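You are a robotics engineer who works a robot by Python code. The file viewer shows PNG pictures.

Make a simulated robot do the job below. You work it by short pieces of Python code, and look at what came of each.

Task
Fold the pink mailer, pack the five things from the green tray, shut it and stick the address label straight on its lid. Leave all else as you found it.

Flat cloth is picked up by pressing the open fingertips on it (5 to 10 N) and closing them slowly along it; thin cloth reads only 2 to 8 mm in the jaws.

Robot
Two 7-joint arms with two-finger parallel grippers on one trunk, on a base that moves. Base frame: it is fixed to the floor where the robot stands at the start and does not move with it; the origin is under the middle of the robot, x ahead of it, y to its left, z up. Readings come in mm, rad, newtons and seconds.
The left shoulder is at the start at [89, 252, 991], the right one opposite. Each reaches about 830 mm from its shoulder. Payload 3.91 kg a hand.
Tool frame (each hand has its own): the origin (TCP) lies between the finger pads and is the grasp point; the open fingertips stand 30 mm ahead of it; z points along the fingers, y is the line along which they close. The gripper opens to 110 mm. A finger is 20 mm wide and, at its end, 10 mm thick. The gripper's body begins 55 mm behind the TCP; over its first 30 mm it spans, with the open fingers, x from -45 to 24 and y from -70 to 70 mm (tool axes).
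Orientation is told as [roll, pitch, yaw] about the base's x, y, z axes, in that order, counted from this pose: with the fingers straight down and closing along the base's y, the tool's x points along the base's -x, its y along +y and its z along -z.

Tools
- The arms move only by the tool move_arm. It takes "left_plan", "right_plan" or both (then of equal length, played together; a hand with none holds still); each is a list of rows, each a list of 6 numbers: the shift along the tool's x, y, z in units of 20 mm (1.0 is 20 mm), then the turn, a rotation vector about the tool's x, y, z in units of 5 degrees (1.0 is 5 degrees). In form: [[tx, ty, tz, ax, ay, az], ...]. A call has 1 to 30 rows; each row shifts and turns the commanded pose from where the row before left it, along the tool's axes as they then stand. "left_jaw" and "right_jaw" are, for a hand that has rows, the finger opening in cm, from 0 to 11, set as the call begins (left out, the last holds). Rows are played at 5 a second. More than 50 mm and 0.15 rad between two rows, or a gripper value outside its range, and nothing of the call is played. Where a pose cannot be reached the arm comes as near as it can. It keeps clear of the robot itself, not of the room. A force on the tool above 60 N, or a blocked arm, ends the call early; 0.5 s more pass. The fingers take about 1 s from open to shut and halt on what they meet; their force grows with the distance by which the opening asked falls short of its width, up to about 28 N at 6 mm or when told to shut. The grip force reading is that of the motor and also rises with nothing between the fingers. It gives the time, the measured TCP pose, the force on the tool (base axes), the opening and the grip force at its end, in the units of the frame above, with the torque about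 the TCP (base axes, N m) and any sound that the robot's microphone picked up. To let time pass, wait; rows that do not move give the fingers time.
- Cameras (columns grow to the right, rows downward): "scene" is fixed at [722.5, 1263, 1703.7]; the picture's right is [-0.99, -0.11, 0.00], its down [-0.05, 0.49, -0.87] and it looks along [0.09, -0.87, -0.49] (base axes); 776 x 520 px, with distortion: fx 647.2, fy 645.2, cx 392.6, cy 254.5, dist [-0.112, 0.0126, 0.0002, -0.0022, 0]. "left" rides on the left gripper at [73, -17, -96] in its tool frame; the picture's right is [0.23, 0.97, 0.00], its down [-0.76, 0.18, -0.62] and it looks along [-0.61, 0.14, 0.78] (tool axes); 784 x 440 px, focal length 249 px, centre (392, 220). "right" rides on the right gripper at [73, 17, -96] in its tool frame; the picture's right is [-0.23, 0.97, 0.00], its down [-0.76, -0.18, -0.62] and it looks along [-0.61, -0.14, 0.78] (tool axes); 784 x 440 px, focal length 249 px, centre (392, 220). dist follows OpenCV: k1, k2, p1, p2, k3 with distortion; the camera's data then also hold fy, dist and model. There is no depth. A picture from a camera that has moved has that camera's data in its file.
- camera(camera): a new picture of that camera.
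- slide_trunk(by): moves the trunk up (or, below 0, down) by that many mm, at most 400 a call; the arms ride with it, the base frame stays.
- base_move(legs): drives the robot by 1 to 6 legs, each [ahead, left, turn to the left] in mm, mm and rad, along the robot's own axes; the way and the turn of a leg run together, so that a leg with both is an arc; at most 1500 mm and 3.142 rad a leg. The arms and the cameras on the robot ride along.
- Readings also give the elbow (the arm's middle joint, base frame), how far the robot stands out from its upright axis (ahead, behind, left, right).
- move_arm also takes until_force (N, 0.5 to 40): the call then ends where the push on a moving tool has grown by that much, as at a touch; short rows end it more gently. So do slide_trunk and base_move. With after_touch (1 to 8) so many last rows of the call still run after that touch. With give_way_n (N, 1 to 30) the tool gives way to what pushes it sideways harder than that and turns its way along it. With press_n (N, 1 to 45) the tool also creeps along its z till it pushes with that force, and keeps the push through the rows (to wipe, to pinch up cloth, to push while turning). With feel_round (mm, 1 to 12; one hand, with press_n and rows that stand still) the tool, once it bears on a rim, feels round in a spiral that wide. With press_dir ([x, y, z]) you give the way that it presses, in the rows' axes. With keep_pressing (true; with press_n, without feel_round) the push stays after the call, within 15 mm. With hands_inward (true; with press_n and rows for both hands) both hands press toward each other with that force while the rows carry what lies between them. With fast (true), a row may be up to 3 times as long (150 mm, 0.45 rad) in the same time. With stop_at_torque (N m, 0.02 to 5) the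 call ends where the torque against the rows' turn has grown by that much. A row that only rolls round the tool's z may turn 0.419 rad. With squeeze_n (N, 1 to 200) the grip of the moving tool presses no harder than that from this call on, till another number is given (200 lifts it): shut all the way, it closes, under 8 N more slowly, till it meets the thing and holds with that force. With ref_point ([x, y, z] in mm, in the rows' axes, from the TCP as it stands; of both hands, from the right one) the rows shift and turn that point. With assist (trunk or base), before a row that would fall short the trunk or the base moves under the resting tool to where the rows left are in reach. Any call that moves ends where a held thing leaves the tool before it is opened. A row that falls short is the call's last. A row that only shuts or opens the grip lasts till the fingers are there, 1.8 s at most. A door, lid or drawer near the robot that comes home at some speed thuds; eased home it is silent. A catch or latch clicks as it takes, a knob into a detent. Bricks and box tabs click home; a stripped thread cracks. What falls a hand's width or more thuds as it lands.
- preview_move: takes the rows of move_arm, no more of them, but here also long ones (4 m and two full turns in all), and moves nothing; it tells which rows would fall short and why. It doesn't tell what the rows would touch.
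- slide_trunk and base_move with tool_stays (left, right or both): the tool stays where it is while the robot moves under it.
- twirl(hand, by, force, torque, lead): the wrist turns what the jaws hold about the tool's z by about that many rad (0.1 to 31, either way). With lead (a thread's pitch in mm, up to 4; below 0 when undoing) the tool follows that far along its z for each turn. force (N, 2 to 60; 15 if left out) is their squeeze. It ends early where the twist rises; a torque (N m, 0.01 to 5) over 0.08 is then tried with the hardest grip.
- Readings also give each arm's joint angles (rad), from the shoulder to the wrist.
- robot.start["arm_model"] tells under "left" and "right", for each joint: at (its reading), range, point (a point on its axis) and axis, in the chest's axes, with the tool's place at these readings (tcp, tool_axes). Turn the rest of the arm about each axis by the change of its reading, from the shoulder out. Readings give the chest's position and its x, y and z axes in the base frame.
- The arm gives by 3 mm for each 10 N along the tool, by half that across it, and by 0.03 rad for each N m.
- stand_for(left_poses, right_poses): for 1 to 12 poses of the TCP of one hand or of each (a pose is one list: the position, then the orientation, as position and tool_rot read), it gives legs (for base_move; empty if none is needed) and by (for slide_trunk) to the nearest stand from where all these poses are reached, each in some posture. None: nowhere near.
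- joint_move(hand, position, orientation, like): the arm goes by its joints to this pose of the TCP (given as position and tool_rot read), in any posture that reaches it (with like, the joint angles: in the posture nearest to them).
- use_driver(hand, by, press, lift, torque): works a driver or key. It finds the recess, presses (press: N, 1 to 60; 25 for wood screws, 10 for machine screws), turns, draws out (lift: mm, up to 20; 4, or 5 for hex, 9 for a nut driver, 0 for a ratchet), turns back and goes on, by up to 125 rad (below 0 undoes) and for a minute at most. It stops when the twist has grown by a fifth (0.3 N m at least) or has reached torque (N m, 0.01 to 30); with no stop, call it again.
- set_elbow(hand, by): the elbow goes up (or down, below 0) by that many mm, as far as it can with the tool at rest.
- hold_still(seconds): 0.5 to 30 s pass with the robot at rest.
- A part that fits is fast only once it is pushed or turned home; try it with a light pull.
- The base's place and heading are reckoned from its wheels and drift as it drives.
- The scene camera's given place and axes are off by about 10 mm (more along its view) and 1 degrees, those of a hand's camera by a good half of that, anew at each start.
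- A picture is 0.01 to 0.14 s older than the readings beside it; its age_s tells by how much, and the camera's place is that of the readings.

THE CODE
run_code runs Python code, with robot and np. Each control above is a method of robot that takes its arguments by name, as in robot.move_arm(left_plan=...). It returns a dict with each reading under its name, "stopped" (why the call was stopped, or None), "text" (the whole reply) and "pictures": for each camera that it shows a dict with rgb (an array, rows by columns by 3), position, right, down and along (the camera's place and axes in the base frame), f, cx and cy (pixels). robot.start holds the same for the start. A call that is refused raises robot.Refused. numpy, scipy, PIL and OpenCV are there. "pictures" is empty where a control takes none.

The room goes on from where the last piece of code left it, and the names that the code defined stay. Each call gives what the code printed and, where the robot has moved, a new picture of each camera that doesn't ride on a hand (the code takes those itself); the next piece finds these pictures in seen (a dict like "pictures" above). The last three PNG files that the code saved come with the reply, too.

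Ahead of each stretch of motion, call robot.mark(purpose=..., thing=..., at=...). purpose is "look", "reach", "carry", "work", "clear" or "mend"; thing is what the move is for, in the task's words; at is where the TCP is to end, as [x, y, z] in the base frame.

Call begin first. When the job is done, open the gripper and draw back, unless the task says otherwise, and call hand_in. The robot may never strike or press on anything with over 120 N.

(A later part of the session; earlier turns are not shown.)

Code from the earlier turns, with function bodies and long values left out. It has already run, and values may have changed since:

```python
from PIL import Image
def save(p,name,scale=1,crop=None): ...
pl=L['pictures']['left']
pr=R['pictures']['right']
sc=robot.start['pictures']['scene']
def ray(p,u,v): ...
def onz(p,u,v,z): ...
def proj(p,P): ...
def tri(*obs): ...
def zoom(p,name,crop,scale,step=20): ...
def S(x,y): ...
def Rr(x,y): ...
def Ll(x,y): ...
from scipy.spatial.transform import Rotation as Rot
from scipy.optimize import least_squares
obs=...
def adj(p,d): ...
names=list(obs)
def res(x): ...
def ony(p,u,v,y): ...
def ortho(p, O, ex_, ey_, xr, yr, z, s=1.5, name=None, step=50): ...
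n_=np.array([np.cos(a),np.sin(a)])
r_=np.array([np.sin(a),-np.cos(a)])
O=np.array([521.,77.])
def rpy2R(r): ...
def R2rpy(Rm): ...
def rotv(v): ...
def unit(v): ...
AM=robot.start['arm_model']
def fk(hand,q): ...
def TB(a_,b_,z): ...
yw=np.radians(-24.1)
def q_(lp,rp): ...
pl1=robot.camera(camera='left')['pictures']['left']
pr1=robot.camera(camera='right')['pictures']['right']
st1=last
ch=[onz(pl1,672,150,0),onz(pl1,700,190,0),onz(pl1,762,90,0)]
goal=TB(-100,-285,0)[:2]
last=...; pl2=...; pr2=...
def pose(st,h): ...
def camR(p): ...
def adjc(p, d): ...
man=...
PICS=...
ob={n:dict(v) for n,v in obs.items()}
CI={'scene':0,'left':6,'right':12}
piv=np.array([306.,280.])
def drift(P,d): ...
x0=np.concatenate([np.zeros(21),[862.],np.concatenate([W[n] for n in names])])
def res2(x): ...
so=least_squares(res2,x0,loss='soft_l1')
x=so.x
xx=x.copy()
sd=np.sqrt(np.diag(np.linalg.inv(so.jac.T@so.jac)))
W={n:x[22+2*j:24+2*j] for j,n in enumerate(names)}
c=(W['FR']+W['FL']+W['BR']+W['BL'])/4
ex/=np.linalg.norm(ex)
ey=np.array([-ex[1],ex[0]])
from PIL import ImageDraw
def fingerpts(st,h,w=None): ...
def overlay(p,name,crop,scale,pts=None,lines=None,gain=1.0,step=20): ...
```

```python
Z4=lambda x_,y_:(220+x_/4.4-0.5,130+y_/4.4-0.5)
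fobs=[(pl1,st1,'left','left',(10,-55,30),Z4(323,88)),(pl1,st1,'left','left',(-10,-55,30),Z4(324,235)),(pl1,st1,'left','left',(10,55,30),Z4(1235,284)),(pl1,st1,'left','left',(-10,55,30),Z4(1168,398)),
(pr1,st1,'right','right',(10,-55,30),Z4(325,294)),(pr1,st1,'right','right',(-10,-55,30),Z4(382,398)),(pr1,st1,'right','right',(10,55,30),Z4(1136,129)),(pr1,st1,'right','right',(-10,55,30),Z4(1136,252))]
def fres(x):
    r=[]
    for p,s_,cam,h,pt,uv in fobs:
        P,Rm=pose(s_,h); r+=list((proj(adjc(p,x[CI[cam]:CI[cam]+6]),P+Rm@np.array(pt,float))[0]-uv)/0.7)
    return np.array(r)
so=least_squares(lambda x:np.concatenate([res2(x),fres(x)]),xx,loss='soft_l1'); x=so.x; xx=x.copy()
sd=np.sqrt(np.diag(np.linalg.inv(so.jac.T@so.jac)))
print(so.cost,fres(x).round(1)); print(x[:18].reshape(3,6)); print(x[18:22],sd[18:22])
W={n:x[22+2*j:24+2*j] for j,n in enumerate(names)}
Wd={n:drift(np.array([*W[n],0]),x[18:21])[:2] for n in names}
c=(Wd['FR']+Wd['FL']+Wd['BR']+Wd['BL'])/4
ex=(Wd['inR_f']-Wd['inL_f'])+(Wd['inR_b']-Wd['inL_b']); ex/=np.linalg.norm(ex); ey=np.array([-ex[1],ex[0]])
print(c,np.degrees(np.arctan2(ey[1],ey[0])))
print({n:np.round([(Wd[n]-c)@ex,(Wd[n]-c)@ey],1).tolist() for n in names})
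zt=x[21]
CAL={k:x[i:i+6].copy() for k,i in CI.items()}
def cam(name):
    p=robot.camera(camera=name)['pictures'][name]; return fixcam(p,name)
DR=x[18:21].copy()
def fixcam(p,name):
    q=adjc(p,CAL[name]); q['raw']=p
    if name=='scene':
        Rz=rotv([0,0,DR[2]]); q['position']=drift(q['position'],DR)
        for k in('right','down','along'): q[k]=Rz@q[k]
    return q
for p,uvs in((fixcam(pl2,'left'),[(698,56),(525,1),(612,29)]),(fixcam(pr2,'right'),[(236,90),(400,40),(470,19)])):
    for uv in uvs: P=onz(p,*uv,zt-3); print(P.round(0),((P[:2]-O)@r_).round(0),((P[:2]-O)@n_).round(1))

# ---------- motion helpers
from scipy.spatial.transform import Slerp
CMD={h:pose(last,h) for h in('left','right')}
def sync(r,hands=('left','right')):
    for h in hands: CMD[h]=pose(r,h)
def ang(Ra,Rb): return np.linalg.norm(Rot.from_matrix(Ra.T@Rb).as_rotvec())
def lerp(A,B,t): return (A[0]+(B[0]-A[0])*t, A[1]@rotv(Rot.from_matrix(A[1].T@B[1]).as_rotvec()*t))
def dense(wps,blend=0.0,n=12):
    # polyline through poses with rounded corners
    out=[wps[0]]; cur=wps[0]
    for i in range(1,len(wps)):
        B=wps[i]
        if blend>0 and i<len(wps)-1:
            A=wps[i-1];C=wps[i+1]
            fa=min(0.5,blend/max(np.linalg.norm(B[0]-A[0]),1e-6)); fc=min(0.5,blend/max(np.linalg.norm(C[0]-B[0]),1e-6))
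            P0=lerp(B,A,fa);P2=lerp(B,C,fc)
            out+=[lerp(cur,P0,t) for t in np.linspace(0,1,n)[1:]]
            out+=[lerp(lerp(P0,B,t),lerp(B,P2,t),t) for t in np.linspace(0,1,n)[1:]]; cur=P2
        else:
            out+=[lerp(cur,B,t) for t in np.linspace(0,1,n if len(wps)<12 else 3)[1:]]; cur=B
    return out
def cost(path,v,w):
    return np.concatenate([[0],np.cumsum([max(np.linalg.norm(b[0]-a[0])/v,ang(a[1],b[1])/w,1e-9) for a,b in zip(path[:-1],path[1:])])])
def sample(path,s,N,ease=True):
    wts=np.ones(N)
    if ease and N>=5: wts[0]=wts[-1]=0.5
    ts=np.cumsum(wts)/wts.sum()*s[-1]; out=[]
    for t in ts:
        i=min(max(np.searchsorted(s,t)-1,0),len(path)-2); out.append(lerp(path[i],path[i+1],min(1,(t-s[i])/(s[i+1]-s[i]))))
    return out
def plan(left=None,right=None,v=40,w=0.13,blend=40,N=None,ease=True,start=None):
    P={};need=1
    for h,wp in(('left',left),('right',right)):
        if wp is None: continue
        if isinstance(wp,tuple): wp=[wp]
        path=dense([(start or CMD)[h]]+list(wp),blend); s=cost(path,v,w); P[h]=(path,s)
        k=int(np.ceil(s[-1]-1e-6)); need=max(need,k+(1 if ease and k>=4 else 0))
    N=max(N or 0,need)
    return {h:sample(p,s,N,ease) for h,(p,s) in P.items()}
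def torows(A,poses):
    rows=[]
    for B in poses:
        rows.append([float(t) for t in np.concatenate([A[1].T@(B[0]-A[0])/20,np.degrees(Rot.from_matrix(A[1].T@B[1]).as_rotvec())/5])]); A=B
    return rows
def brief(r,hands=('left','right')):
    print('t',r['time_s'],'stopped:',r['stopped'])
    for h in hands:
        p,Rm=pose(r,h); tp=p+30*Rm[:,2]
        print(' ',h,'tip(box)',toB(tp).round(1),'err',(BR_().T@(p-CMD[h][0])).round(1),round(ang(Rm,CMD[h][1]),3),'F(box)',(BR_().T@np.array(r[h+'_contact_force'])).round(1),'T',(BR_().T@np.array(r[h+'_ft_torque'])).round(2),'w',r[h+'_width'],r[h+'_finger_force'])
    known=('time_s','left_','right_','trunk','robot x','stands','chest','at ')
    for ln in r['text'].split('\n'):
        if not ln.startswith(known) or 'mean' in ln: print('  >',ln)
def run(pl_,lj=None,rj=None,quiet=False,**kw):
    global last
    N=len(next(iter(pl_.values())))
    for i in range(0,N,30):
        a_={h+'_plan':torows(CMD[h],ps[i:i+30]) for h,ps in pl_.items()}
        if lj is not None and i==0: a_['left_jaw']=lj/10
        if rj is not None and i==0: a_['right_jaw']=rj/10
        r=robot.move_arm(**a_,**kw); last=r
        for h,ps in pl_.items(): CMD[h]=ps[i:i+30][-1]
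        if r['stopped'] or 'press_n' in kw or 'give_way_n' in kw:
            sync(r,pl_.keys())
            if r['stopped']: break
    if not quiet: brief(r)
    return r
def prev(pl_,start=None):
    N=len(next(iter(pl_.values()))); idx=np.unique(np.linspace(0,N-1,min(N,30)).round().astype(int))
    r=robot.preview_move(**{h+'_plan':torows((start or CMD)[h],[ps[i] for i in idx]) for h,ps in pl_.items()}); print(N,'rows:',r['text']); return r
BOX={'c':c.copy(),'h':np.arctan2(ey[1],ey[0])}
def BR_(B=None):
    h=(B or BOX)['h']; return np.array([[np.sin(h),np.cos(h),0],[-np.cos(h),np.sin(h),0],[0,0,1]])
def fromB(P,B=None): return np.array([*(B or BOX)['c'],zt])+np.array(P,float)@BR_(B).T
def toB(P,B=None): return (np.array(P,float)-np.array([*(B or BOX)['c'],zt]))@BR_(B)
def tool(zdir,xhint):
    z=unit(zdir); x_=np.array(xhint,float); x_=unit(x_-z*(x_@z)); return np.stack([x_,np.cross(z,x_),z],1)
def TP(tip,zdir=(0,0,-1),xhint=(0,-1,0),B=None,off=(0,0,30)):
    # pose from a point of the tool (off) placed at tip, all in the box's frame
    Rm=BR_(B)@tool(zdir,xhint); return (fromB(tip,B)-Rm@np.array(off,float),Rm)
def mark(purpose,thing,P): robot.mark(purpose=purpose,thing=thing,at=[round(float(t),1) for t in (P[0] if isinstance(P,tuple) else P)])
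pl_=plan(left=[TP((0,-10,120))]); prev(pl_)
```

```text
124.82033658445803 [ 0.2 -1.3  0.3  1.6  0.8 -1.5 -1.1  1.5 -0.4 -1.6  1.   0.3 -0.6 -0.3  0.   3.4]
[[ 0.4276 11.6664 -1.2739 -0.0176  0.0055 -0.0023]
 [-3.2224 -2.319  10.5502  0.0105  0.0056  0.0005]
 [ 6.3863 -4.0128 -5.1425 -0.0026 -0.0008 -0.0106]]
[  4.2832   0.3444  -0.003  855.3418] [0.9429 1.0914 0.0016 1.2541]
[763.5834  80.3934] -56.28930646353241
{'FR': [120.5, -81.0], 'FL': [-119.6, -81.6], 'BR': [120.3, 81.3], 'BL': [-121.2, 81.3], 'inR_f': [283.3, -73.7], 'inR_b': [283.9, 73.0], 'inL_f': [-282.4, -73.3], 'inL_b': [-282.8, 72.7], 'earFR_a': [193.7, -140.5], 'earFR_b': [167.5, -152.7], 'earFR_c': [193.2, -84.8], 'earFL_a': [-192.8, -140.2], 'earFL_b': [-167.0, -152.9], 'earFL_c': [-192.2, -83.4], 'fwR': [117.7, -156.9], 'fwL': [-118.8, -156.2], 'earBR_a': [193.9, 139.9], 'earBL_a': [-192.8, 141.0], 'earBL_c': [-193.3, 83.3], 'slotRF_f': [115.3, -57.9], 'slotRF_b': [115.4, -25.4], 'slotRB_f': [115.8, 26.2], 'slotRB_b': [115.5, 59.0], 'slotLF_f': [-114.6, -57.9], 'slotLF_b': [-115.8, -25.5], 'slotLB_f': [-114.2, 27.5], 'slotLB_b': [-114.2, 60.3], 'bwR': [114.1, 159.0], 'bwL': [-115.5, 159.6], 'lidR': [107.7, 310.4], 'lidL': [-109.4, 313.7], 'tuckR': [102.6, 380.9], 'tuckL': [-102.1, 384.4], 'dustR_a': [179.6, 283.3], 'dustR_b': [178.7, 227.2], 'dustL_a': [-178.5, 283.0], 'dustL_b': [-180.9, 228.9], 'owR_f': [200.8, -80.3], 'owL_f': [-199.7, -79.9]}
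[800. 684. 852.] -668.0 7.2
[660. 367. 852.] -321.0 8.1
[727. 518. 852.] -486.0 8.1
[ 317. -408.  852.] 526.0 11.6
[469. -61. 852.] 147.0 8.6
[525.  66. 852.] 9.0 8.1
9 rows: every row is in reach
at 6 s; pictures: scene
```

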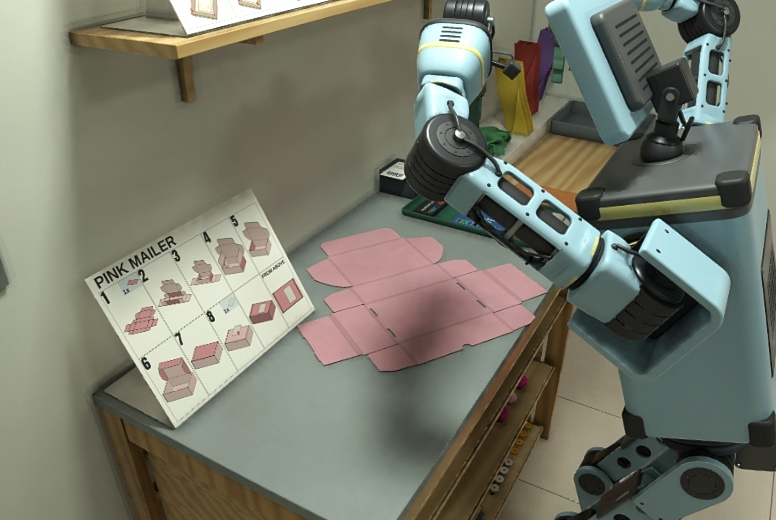

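```python
yw=np.radians(-24.25); n_=np.array([np.cos(yw),np.sin(yw)]); r_=np.array([np.sin(yw),-np.cos(yw)]); O=np.array([521.,77.])+8.3*n_
def toT(P): d=np.array(P[:2])-O; return np.array([d@r_,d@n_])
print('box now',toT(BOX['c']),'robot',toT(last['robot x, y, heading']))
B2={'c':TB(-85,100,0)[:2],'h':yw}
def ik(hand,P,st=None,q0=None,tries=12,seed=0):
    st=st or last; Cc=np.array(st['chest axes']).T; cp=np.array(st['chest position'])
    p=Cc.T@(P[0]-cp); Rt=Cc.T@P[1]; rg=np.array(AM[hand]['range']); rng=np.random.default_rng(seed); out=[]
    qc=np.array(st[hand+'_joint angles']) if q0 is None else np.array(q0)
    for i in range(tries):
        q=np.clip(qc,rg[:,0]+1e-3,rg[:,1]-1e-3) if i==0 else rng.uniform(rg[:,0],rg[:,1])
        def f(q):
            a_,Rm,_=fk(hand,q); return np.concatenate([(a_-p),200*Rot.from_matrix(Rm.T@Rt).as_rotvec()])
        s=least_squares(f,q,bounds=(rg[:,0],rg[:,1]),max_nfev=60)
        if s.cost<1: out.append((s.x,Cc@fk(hand,s.x)[2][3]+cp))
    return out
for zd,xh in [((-0.55,0.40,-0.73),(0,-1,0)),((-0.55,0.40,-0.73),(-1,0,0)),((-0.55,0.40,-0.73),(1,0,0)),((-0.55,0.40,-0.73),(0,1,0)),((-0.35,0.40,-0.85),(1,0,0)),((-0.7,0.33,-0.62),(0,-1,0))]:
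    print(zd,xh)
    prev(plan(right=[TP((110,-175,80),zd,xh,B2),TP((75,-157,-25),zd,xh,B2),TP((75,-125,45),zd,xh,B2),TP((75,-55,55),zd,xh,B2)],blend=0))
```

```text
box now [-102.7275  211.4846] robot [ -97.3121 -287.5043]
(-0.55, 0.4, -0.73) (0, -1, 0)
19 rows: right hand would fall short: row 6, 7, 8, 9, 10, 11, 12, 13, 14, 15 (row 6: joint 4 at its end (1 is at the shoulder); short by 10.0 mm and 0.017 rad; the last pose is in reach with the trunk moved by 50.0 mm; with assist the robot looks for a place from which the rows are in reach)
(-0.55, 0.4, -0.73) (-1, 0, 0)
20 rows: right hand would fall short: row 7, 8, 9, 10, 11, 12, 13, 14, 15, 16 (row 7: joint 4 at its end (1 is at the shoulder); short by 17.0 mm and 0.052 rad; the last pose is in reach with the trunk moved by 50.0 mm; with assist the robot looks for a place from which the rows are in reach)
(-0.55, 0.4, -0.73) (1, 0, 0)
22 rows: right hand would fall short: row 7, 8, 9, 10, 11, 12, 13, 14, 15, 16, 17, 18 (row 7: joint 4 at its end (1 is at the shoulder); short by 17.0 mm and 0.07 rad; the last pose is in reach with the trunk moved by 50.0 mm; with assist the robot looks for a place from which the rows are in reach)
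(-0.55, 0.4, -0.73) (0, 1, 0)
31 rows: right hand would fall short: row 10, 11, 12, 13, 14, 15, 16, 17, 18, 19, 20, 21, 22, 23, 24, 25, 26, 27, 28, 29, 30 (row 10: joint 4 at its end (1 is at the shoulder); short by 10.0 mm and 0.052 rad; the last pose is in reach with the trunk moved by 50.0 mm; with assist the robot looks for a place from which the rows are in reach)
(-0.35, 0.4, -0.85) (1, 0, 0)
21 rows: right hand would fall short: row 7, 8, 9, 10, 11, 12, 13, 14, 15, 16, 17 (row 7: joint 4 at its end (1 is at the shoulder); short by 19.0 mm and 0.07 rad; the last pose is in reach with the trunk moved by 50.0 mm; with assist the robot looks for a place from which the rows are in reach)
(-0.7, 0.33, -0.62) (0, -1, 0)
19 rows: right hand would fall short: row 6, 7, 8, 9, 10, 11, 12, 13, 14, 15 (row 6: joint 4 at its end (1 is at the shoulder); short by 6.0 mm and 0.017 rad; another posture of the arm reaches the last pose; with assist the robot looks for a place from which the rows are in reach)
at 6 s; pictures: scene
```

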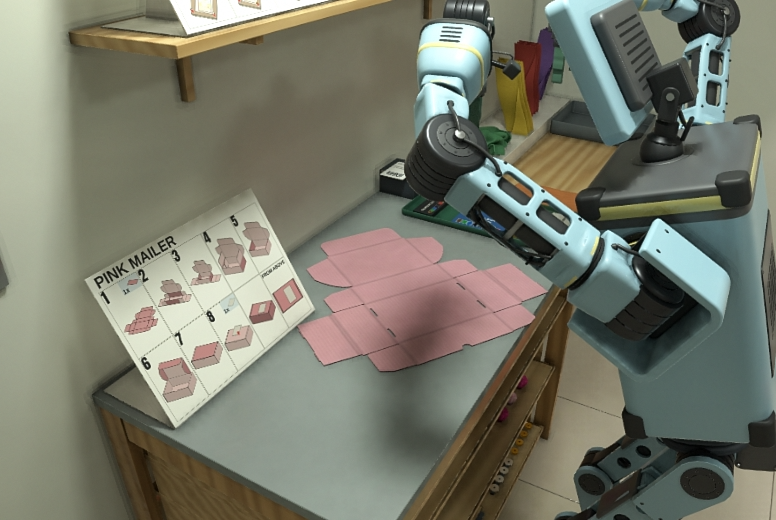

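```python
def lean(phi,rho=0):
    # tool z: tilted forward (+Y) by phi, and toward +X by rho (degrees)
    f,g=np.radians(phi),np.radians(rho); return (np.sin(g),np.cos(g)*np.sin(f),-np.cos(g)*np.cos(f))
HOFF=(10,0,30)
P1=TP((0,-20,30),lean(30),off=HOFF)
pl_=plan(left=[TP((0,-30,120),lean(25),off=HOFF),P1],v=42); prev(pl_)
prev(plan(left=[P1,TP((0,-20,0),lean(30),off=HOFF),TP((0,-20,0),lean(30),B=B2,off=HOFF)],blend=0))
mark('reach','pink mailer',TP((0,-20,0),lean(30),off=HOFF))
r=run(pl_)
pl3=cam('left'); pr3=cam('right'); st3=r
def blank_lines(B=None):
    half=[(0,-157),(118,-157),(118,-153),(167,-153),(193.5,-140),(193.5,-84),(120,-81),(200,-80.5),(208,-73.5),(283,-73.5),(283,73.5),(208,73.5),(200,80.5),(120,81),(193.5,84),(193.5,140),(167,153),(114,159),(150,180),(179.5,228),(179.5,283),(108,312),(102,382),(0,382)]
    Ls=[[(s*x_,y_,0) for x_,y_ in half] for s in(1,-1)]+[[(-120,-81,0),(120,-81,0),(120,81,0),(-120,81,0),(-120,-81,0)]]
    return [fromB(l,B) for l in Ls]
overlay(pl3,'l.png',(0,0,784,440),2,lines=blank_lines(),step=50); overlay(pr3,'r.png',(380,0,700,260),4,lines=blank_lines())
```

```text
11 rows: every row is in reach
16 rows: every row is in reach
t 9.0 stopped: None
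  left tip(box) [  3.5 -11.7  34.2] err [ 3.6 -0.3 -0.8] 0.002 F(box) [-0.5  0.2  0.4] T [-0.01  0.02 -0.01] w 110.0 0.1
  right tip(box) [327.6   7.9 487.3] err [ 1.2 -0.2 -1. ] 0.002 F(box) [ 0.6  0.5 -0.3] T [0.03 0.01 0.  ] w 109.9 0.1
  > left joints allow a turn about the tool's z of: [1.745, -5.76]
at 9 s; pictures: scene, l.png, r.png
```

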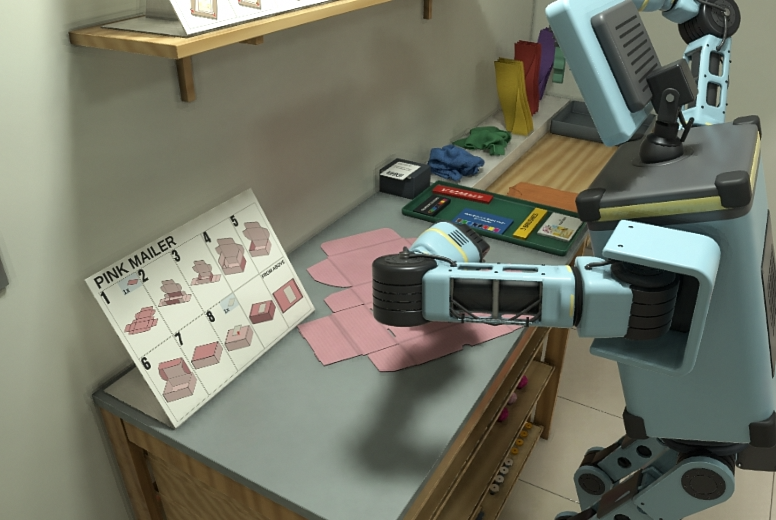

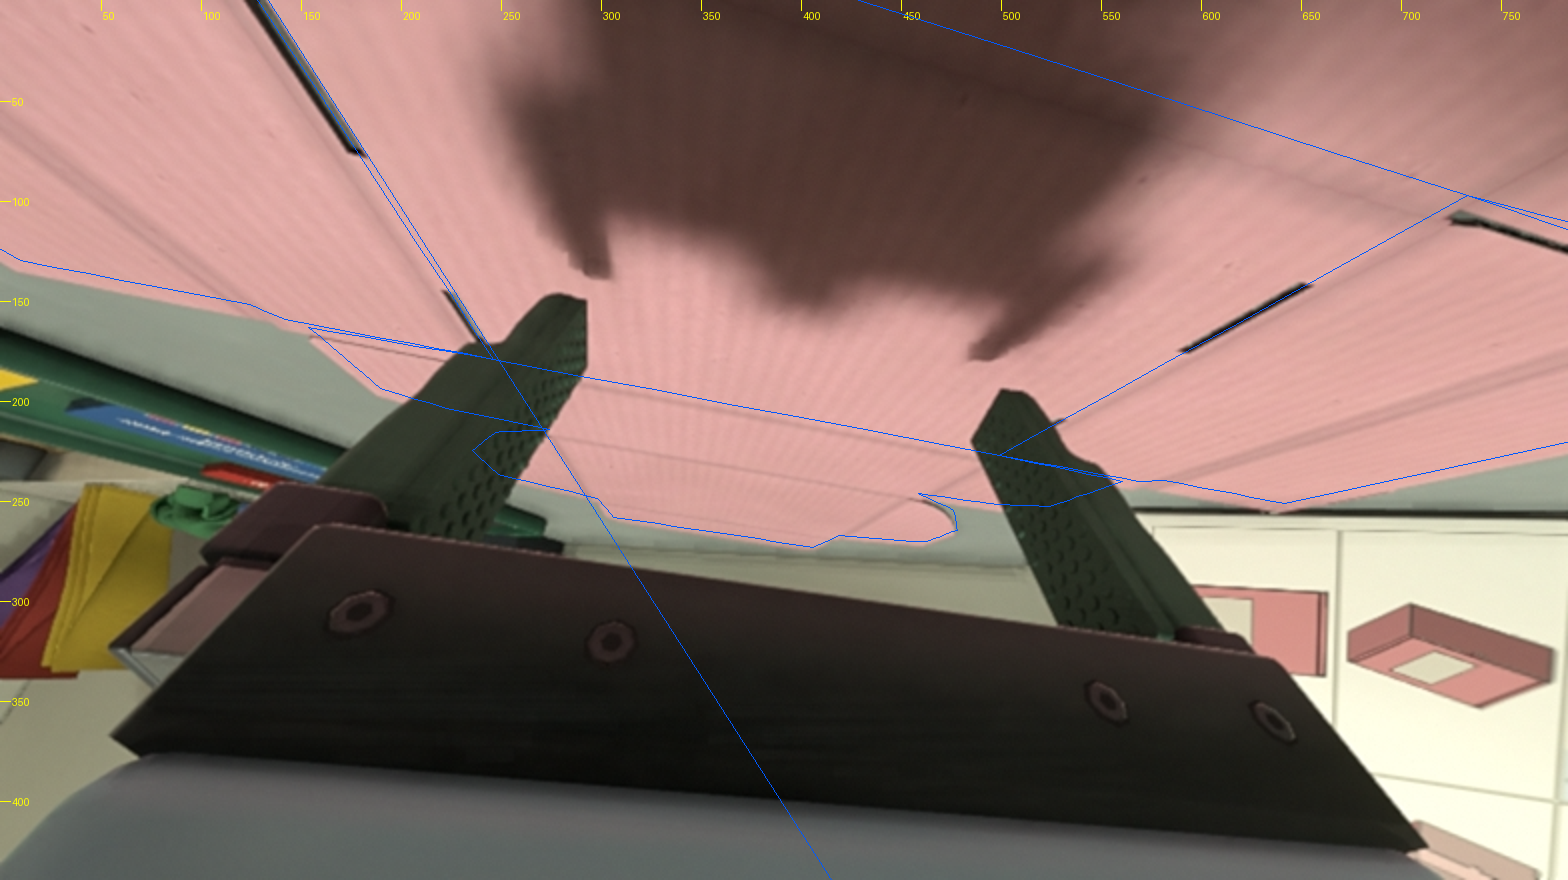

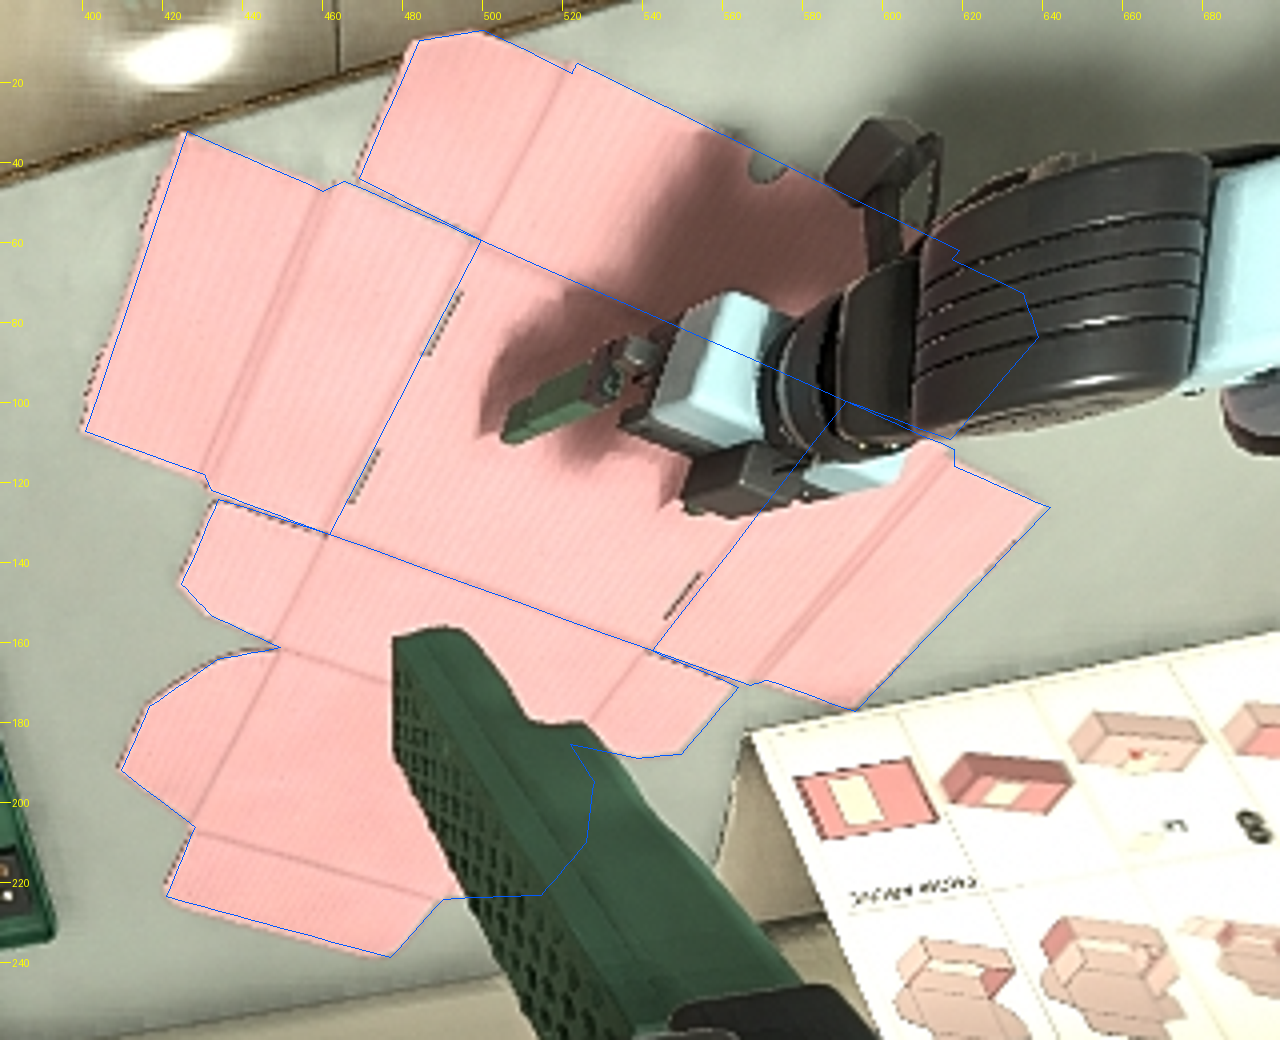

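```python
sync(last,['left'])
pl_=plan(left=[TP((0,-20,-8),lean(30),off=HOFF)],v=3,ease=False)
r=run(pl_,until_force=3)
p,Rm=pose(r,'left'); print(p+Rm@np.array(HOFF), r['text'])
pl4=cam('left'); st4=r
```

```text
t 11.4 stopped: stopped in row 10 (left hand): the force on the tool changed by as much as was asked; the commanded pose now lies on the row's line, as far along as the tool got
  left tip(box) [  1.5 -11.8  11.9] err [0. 0. 0.] 0.0 F(box) [-0.1 -0.3  0.4] T [ 0.02 -0.05 -0.01] w 110.0 0.1
  right tip(box) [327.7   7.8 487.1] err [ 1.4 -0.3 -1.2] 0.002 F(box) [ 0.   0.7 -0.2] T [ 0.03 -0.02 -0.02] w 109.9 0.1
  > left joints allow a turn about the tool's z of: [1.745, -5.76]
  > stopped in row 10 (left hand): the force on the tool changed by as much as was asked; the commanded pose now lies on the row's line, as far along as the tool got
[750.9671  96.5437 862.2218] time_s: 11.4
left_position: [747.4, 101.8, 893.2]
left_tool_rot: [0.002, -0.524, -0.984]
left_contact_force: [-0.1, 0.3, 0.4]
left_ft_torque: [-0.04, 0.03, -0.01]
left_width: 110.0
left_finger_force: 0.1
left_joint angles: [1.84, 0.436, -1.868, 1.944, -2.293, 1.052, -1.934]
left_elbow: [788.1, 460.7, 1148.3]
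right_position: [495.3, -108.0, 1372.4]
right_tool_rot: [0.0, 0.0, -0.433]
right_contact_force: [0.4, -0.6, -0.2]
right_ft_torque: [-0.04, 0.0, -0.02]
right_width: 109.9
right_finger_force: 0.1
right_joint angles: [0.305, 2.512, 0.684, 1.681, 2.608, -1.805, 0.63]
right_elbow: [202.8, -146.4, 1467.7]
left joints allow a turn about the tool's z of: [1.745, -5.76]
trunk travel left (down, up): [-447.0, 67.0]
robot x, y, heading: [306.2, 280.3, -0.436]
stands out: [530.0, 280.0, 434.0, 514.0]
chest position: [333.0, 268.3, 1196.2]
chest axes: [[0.8462, -0.3931, -0.3598], [0.4213, 0.9069, 0.0], [0.3263, -0.1516, 0.933]]
stopped in row 10 (left hand): the force on the tool changed by as much as was asked; the commanded pose now lies on the row's line, as far along as the tool got
at 11 s; pictures: scene
```

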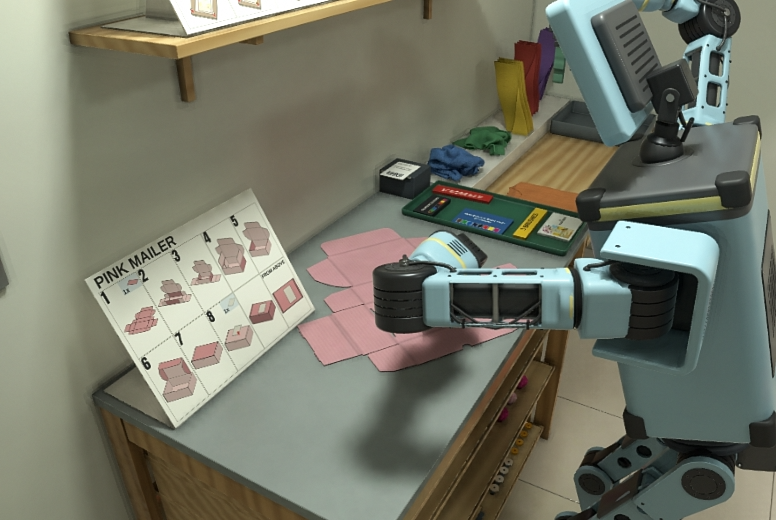

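```python
zt=862.0
zoom(pl4,'l.png',(0,0,392,220),4); zoom(pl4,'l2.png',(392,60,784,280),4)
```

```text
at 11 s; pictures: l.png, l2.png
```

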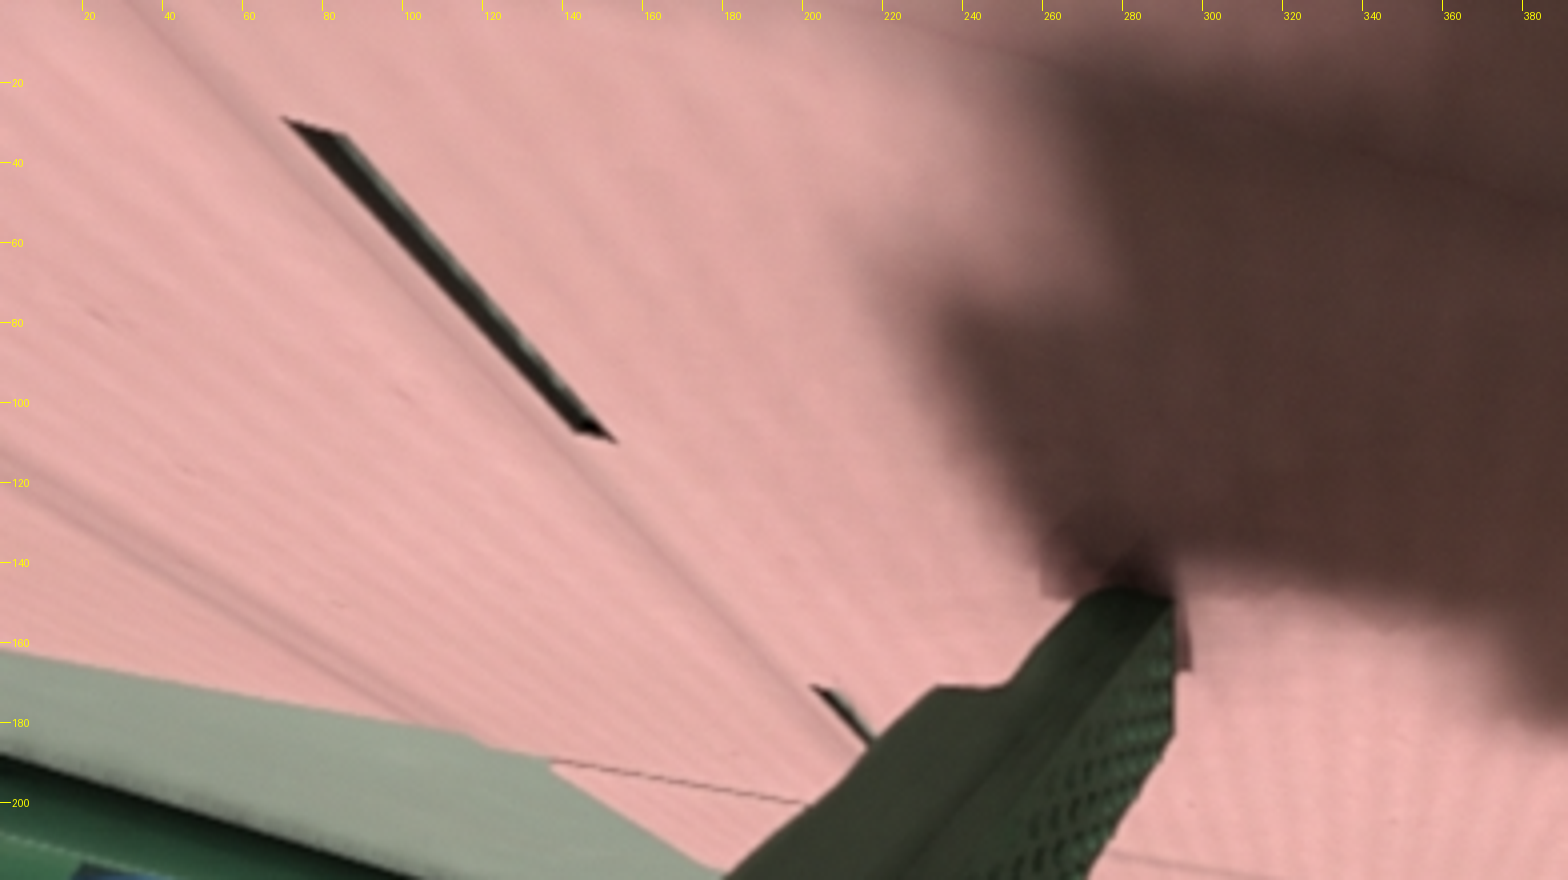

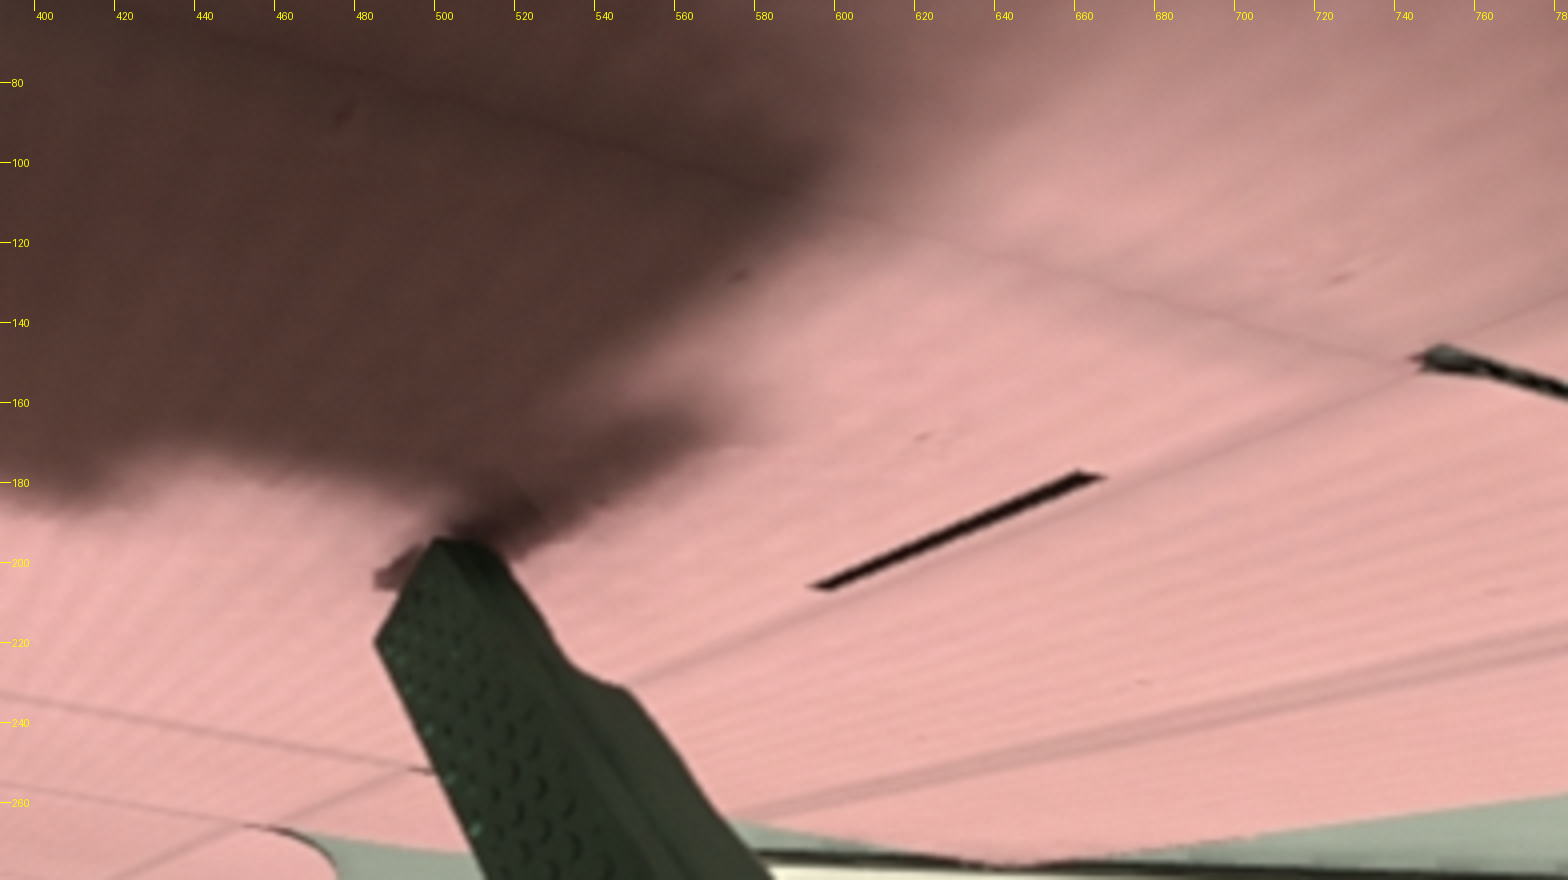

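```python
A4=lambda x_,y_:(x_/4-0.5,y_/4-0.5); B4=lambda x_,y_:(392+x_/4-0.5,60+y_/4-0.5)
PICS['pl4']=(pl4['raw'],'left',1); PICS['pl3']=(pl3['raw'],'left',1)
mid=lambda a,b:((a[0]+b[0])/2,(a[1]+b[1])/2)
ob['slotRF_f']['pl4']=mid(A4(281,117),A4(346,134)); ob['slotRF_b']['pl4']=mid(A4(620,443),A4(575,432)); ob['slotRB_f']['pl4']=mid(A4(809,685),A4(837,689))
ob['slotLF_f']['pl4']=mid(B4(1076,470),B4(1108,477)); ob['slotLF_b']['pl4']=mid(B4(832,591),B4(806,586))
ob['inL_b']['pl4']=B4(1025,866); ob['BL']['pl4']=B4(410,768); ob['FL']['pl4']=B4(1420,368)
def fres(x):
    r=[]; g,hw,tz=x[-3:]
    for p,s_,cm,h,pt,uv in fobs:
        P,Rm=pose(s_,h); q=np.array([np.sign(pt[0])*hw,np.sign(pt[1])*g,tz]); r+=list((proj(adjc(p,x[CI[cm]:CI[cm]+6]),P+Rm@q)[0]-uv)/0.7)
    r+=[(g-55)/2,(hw-10)/1.5,(tz-30)/2,(x[21]-862)/0.4]
    return np.array(r)
so=least_squares(lambda x:np.concatenate([res2(x[:-3]),fres(x)]),np.concatenate([xx,[55,10,30]]),loss='soft_l1'); x=so.x; xx=x[:-3].copy()
print(so.cost,fres(x).round(1),x[-3:]); print(x[:18].reshape(3,6)); print(x[18:22])
W={n:x[22+2*j:24+2*j] for j,n in enumerate(names)}
Wd={n:drift(np.array([*W[n],0]),x[18:21])[:2] for n in names}
c=(Wd['FR']+Wd['FL']+Wd['BR']+Wd['BL'])/4
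ex=(Wd['inR_f']-Wd['inL_f'])+(Wd['inR_b']-Wd['inL_b']); ex/=np.linalg.norm(ex); ey=np.array([-ex[1],ex[0]])
print(c,np.degrees(np.arctan2(ey[1],ey[0])))
print({n:np.round([(Wd[n]-c)@ex,(Wd[n]-c)@ey],1).tolist() for n in names})
CAL={k:x[i:i+6].copy() for k,i in CI.items()}; DR=x[18:21].copy()
BOX={'c':c.copy(),'h':np.arctan2(ey[1],ey[0])}
p4=fixcam(pl4['raw'],'left')
for uv in [A4(281,117),A4(346,134),A4(620,443),A4(575,432),B4(1076,470),B4(1108,477),A4(0,650),A4(480,741),A4(547,767)]: print(toB(onz(p4,*uv,zt)).round(1))
# bottom of the slot's outer wall
o,d=ray(p4,*A4(455,266)); o=toB(o); d=BR_().T@d; xo=toB(onz(p4,*A4(428,275),zt))[0]; print('thickness',o[2]+d[2]*(xo-o[0])/d[0])
for p,uvs in((fixcam(pl2,'left'),[(698,56),(525,1),(612,29)]),(fixcam(pr2,'right'),[(236,90),(400,40),(470,19)])):
    for uv in uvs: print(toT(onz(p,*uv,zt-3)).round(1))
```

```text
132.65948001504535 [-0.1  0.1 -0.1 -0.4  0.3  0.2 -0.1  0.4 -0.1 -0.9  0.  -1.5 -0.3  0.7  0.2  1.4  1.2 -0.2  0.7  0. ] [57.4009  9.7134 31.3905]
[[  7.7644   4.8608   1.3767  -0.0186   0.0043  -0.0028]
 [ -3.4871  -2.4359   6.1486   0.0102   0.0061  -0.0009]
 [  6.6938  -4.1802 -10.3208  -0.0043  -0.001   -0.0112]]
[  6.0754   2.3943  -0.0034 862.0183]
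[760.1976  81.0074] -56.160632013265506
{'FR': [119.6, -81.0], 'FL': [-119.9, -80.6], 'BR': [119.6, 80.3], 'BL': [-119.2, 81.3], 'inR_f': [281.5, -74.2], 'inR_b': [282.1, 72.0], 'inL_f': [-281.4, -72.8], 'inL_b': [-283.2, 70.6], 'earFR_a': [192.4, -140.5], 'earFR_b': [166.8, -152.5], 'earFR_c': [192.2, -85.2], 'earFL_a': [-192.2, -139.4], 'earFL_b': [-166.3, -152.1], 'earFL_c': [-191.4, -83.0], 'fwR': [117.2, -156.6], 'fwL': [-118.1, -155.5], 'earBR_a': [192.9, 138.6], 'earBL_a': [-191.7, 140.4], 'earBL_c': [-192.4, 82.9], 'slotRF_f': [115.3, -58.9], 'slotRF_b': [115.2, -26.3], 'slotRB_f': [115.2, 25.0], 'slotRB_b': [115.1, 57.6], 'slotLF_f': [-114.8, -58.4], 'slotLF_b': [-114.7, -25.8], 'slotLB_f': [-113.8, 27.3], 'slotLB_b': [-113.7, 59.8], 'bwR': [113.6, 157.4], 'bwL': [-114.9, 158.6], 'lidR': [107.4, 308.2], 'lidL': [-108.7, 312.0], 'tuckR': [102.4, 378.3], 'tuckL': [-101.4, 382.3], 'dustR_a': [178.9, 281.3], 'dustR_b': [178.1, 225.3], 'dustL_a': [-177.4, 281.6], 'dustL_b': [-180.0, 227.8], 'owR_f': [199.8, -80.8], 'owL_f': [-198.9, -79.5]}
[117.5 -58.9   0. ]
[113.1 -58.8   0. ]
[113.  -26.2   0. ]
[117.3 -26.4   0. ]
[-112.7  -58.4    0. ]
[-116.9  -58.5    0. ]
[271.7  73.1   0. ]
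[198.9  76.6   0. ]
[192.9  84.9   0. ]
thickness -2.808177267194182
[-663.    -5.6]
[-318.8   -3.3]
[-482.8   -4. ]
[523.8   2.4]
[146.4  -1.7]
[ 8.8 -2.7]
at 11 s; pictures: none, as the robot has not moved
```

```python
O=O-2.7*n_; yw=np.radians(-23.86); n_=np.array([np.cos(yw),np.sin(yw)]); r_=np.array([np.sin(yw),-np.cos(yw)])
B2={'c':TB(-82,102,0)[:2],'h':yw}; B1=dict(BOX)
def Bmid(t): return {'c':B1['c']+(B2['c']-B1['c'])*min(1,t*1.0),'h':B1['h']+(B2['h']-B1['h'])*t**1.15}
for t in np.linspace(0,1,6):
    pts=np.array([toT(P) for l in blank_lines(Bmid(t))[:2] for P in l])
    dd=np.hypot(np.maximum(pts[:,0]+228,0),np.maximum(425-pts[:,1],0)); print(round(t,1),dd.min().round(0),pts[:,0].max().round(0))
sync(last,['left'])
hp=toB(CMD['left'][0]+CMD['left'][1]@np.array(HOFF)); print(hp)
DOWN=lambda h:[float(t) for t in CMD[h][1].T@np.array([0,0,-1.])]
wp=[TP(hp,lean(30),B=Bmid(t),off=HOFF) for t in np.linspace(0,1,13)[1:]]
pl_=plan(left=wp,v=10,w=0.045,blend=0); pl_['left']=[CMD['left']]*2+pl_['left']; prev(pl_)
mark('work','pink mailer',wp[-1])
r=run(pl_,press_n=7,press_dir=DOWN('left'),keep_pressing=True)
BOX=dict(B2); brief(r)
pl5=cam('left'); pr5=cam('right')
overlay(pl5,'l.png',(0,0,784,440),2,lines=blank_lines(),step=50); overlay(pr5,'r.png',(380,0,700,260),4,lines=blank_lines())
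```

```text
0.0 0.0 202.0
0.2 32.0 192.0
0.4 49.0 197.0
0.6 25.0 203.0
0.8 0.0 204.0
1.0 40.0 201.0
[ -0.9848 -18.0446   0.2218]
16 rows: every row is in reach
t 15.1 stopped: None
  left tip(box) [ 76.3 -90.8   5.7] err [0. 0. 0.] 0.0 F(box) [-2.5  0.7  6.4] T [ 0.05  0.15 -0.16] w 110.0 0.0
  right tip(box) [325.2   9.5 480.5] err [ 1.3 -0.3 -1.1] 0.002 F(box) [-0.1 -0.   0.3] T [-0.02 -0.01 -0.03] w 109.9 0.1
  > left joints allow a turn about the tool's z of: [2.269, -4.538]
t 15.1 stopped: None
  left tip(box) [-2.4 -8.   5.7] err [0. 0. 0.] 0.0 F(box) [-1.7  2.   6.4] T [ 0.12  0.1  -0.16] w 110.0 0.0
  right tip(box) [261.5 -56.2 480.5] err [ 0.9 -0.9 -1.1] 0.002 F(box) [-0.1  0.1  0.3] T [-0.02  0.   -0.03] w 109.9 0.1
  > left joints allow a turn about the tool's z of: [2.269, -4.538]
at 15 s; pictures: scene, l.png, r.png
```

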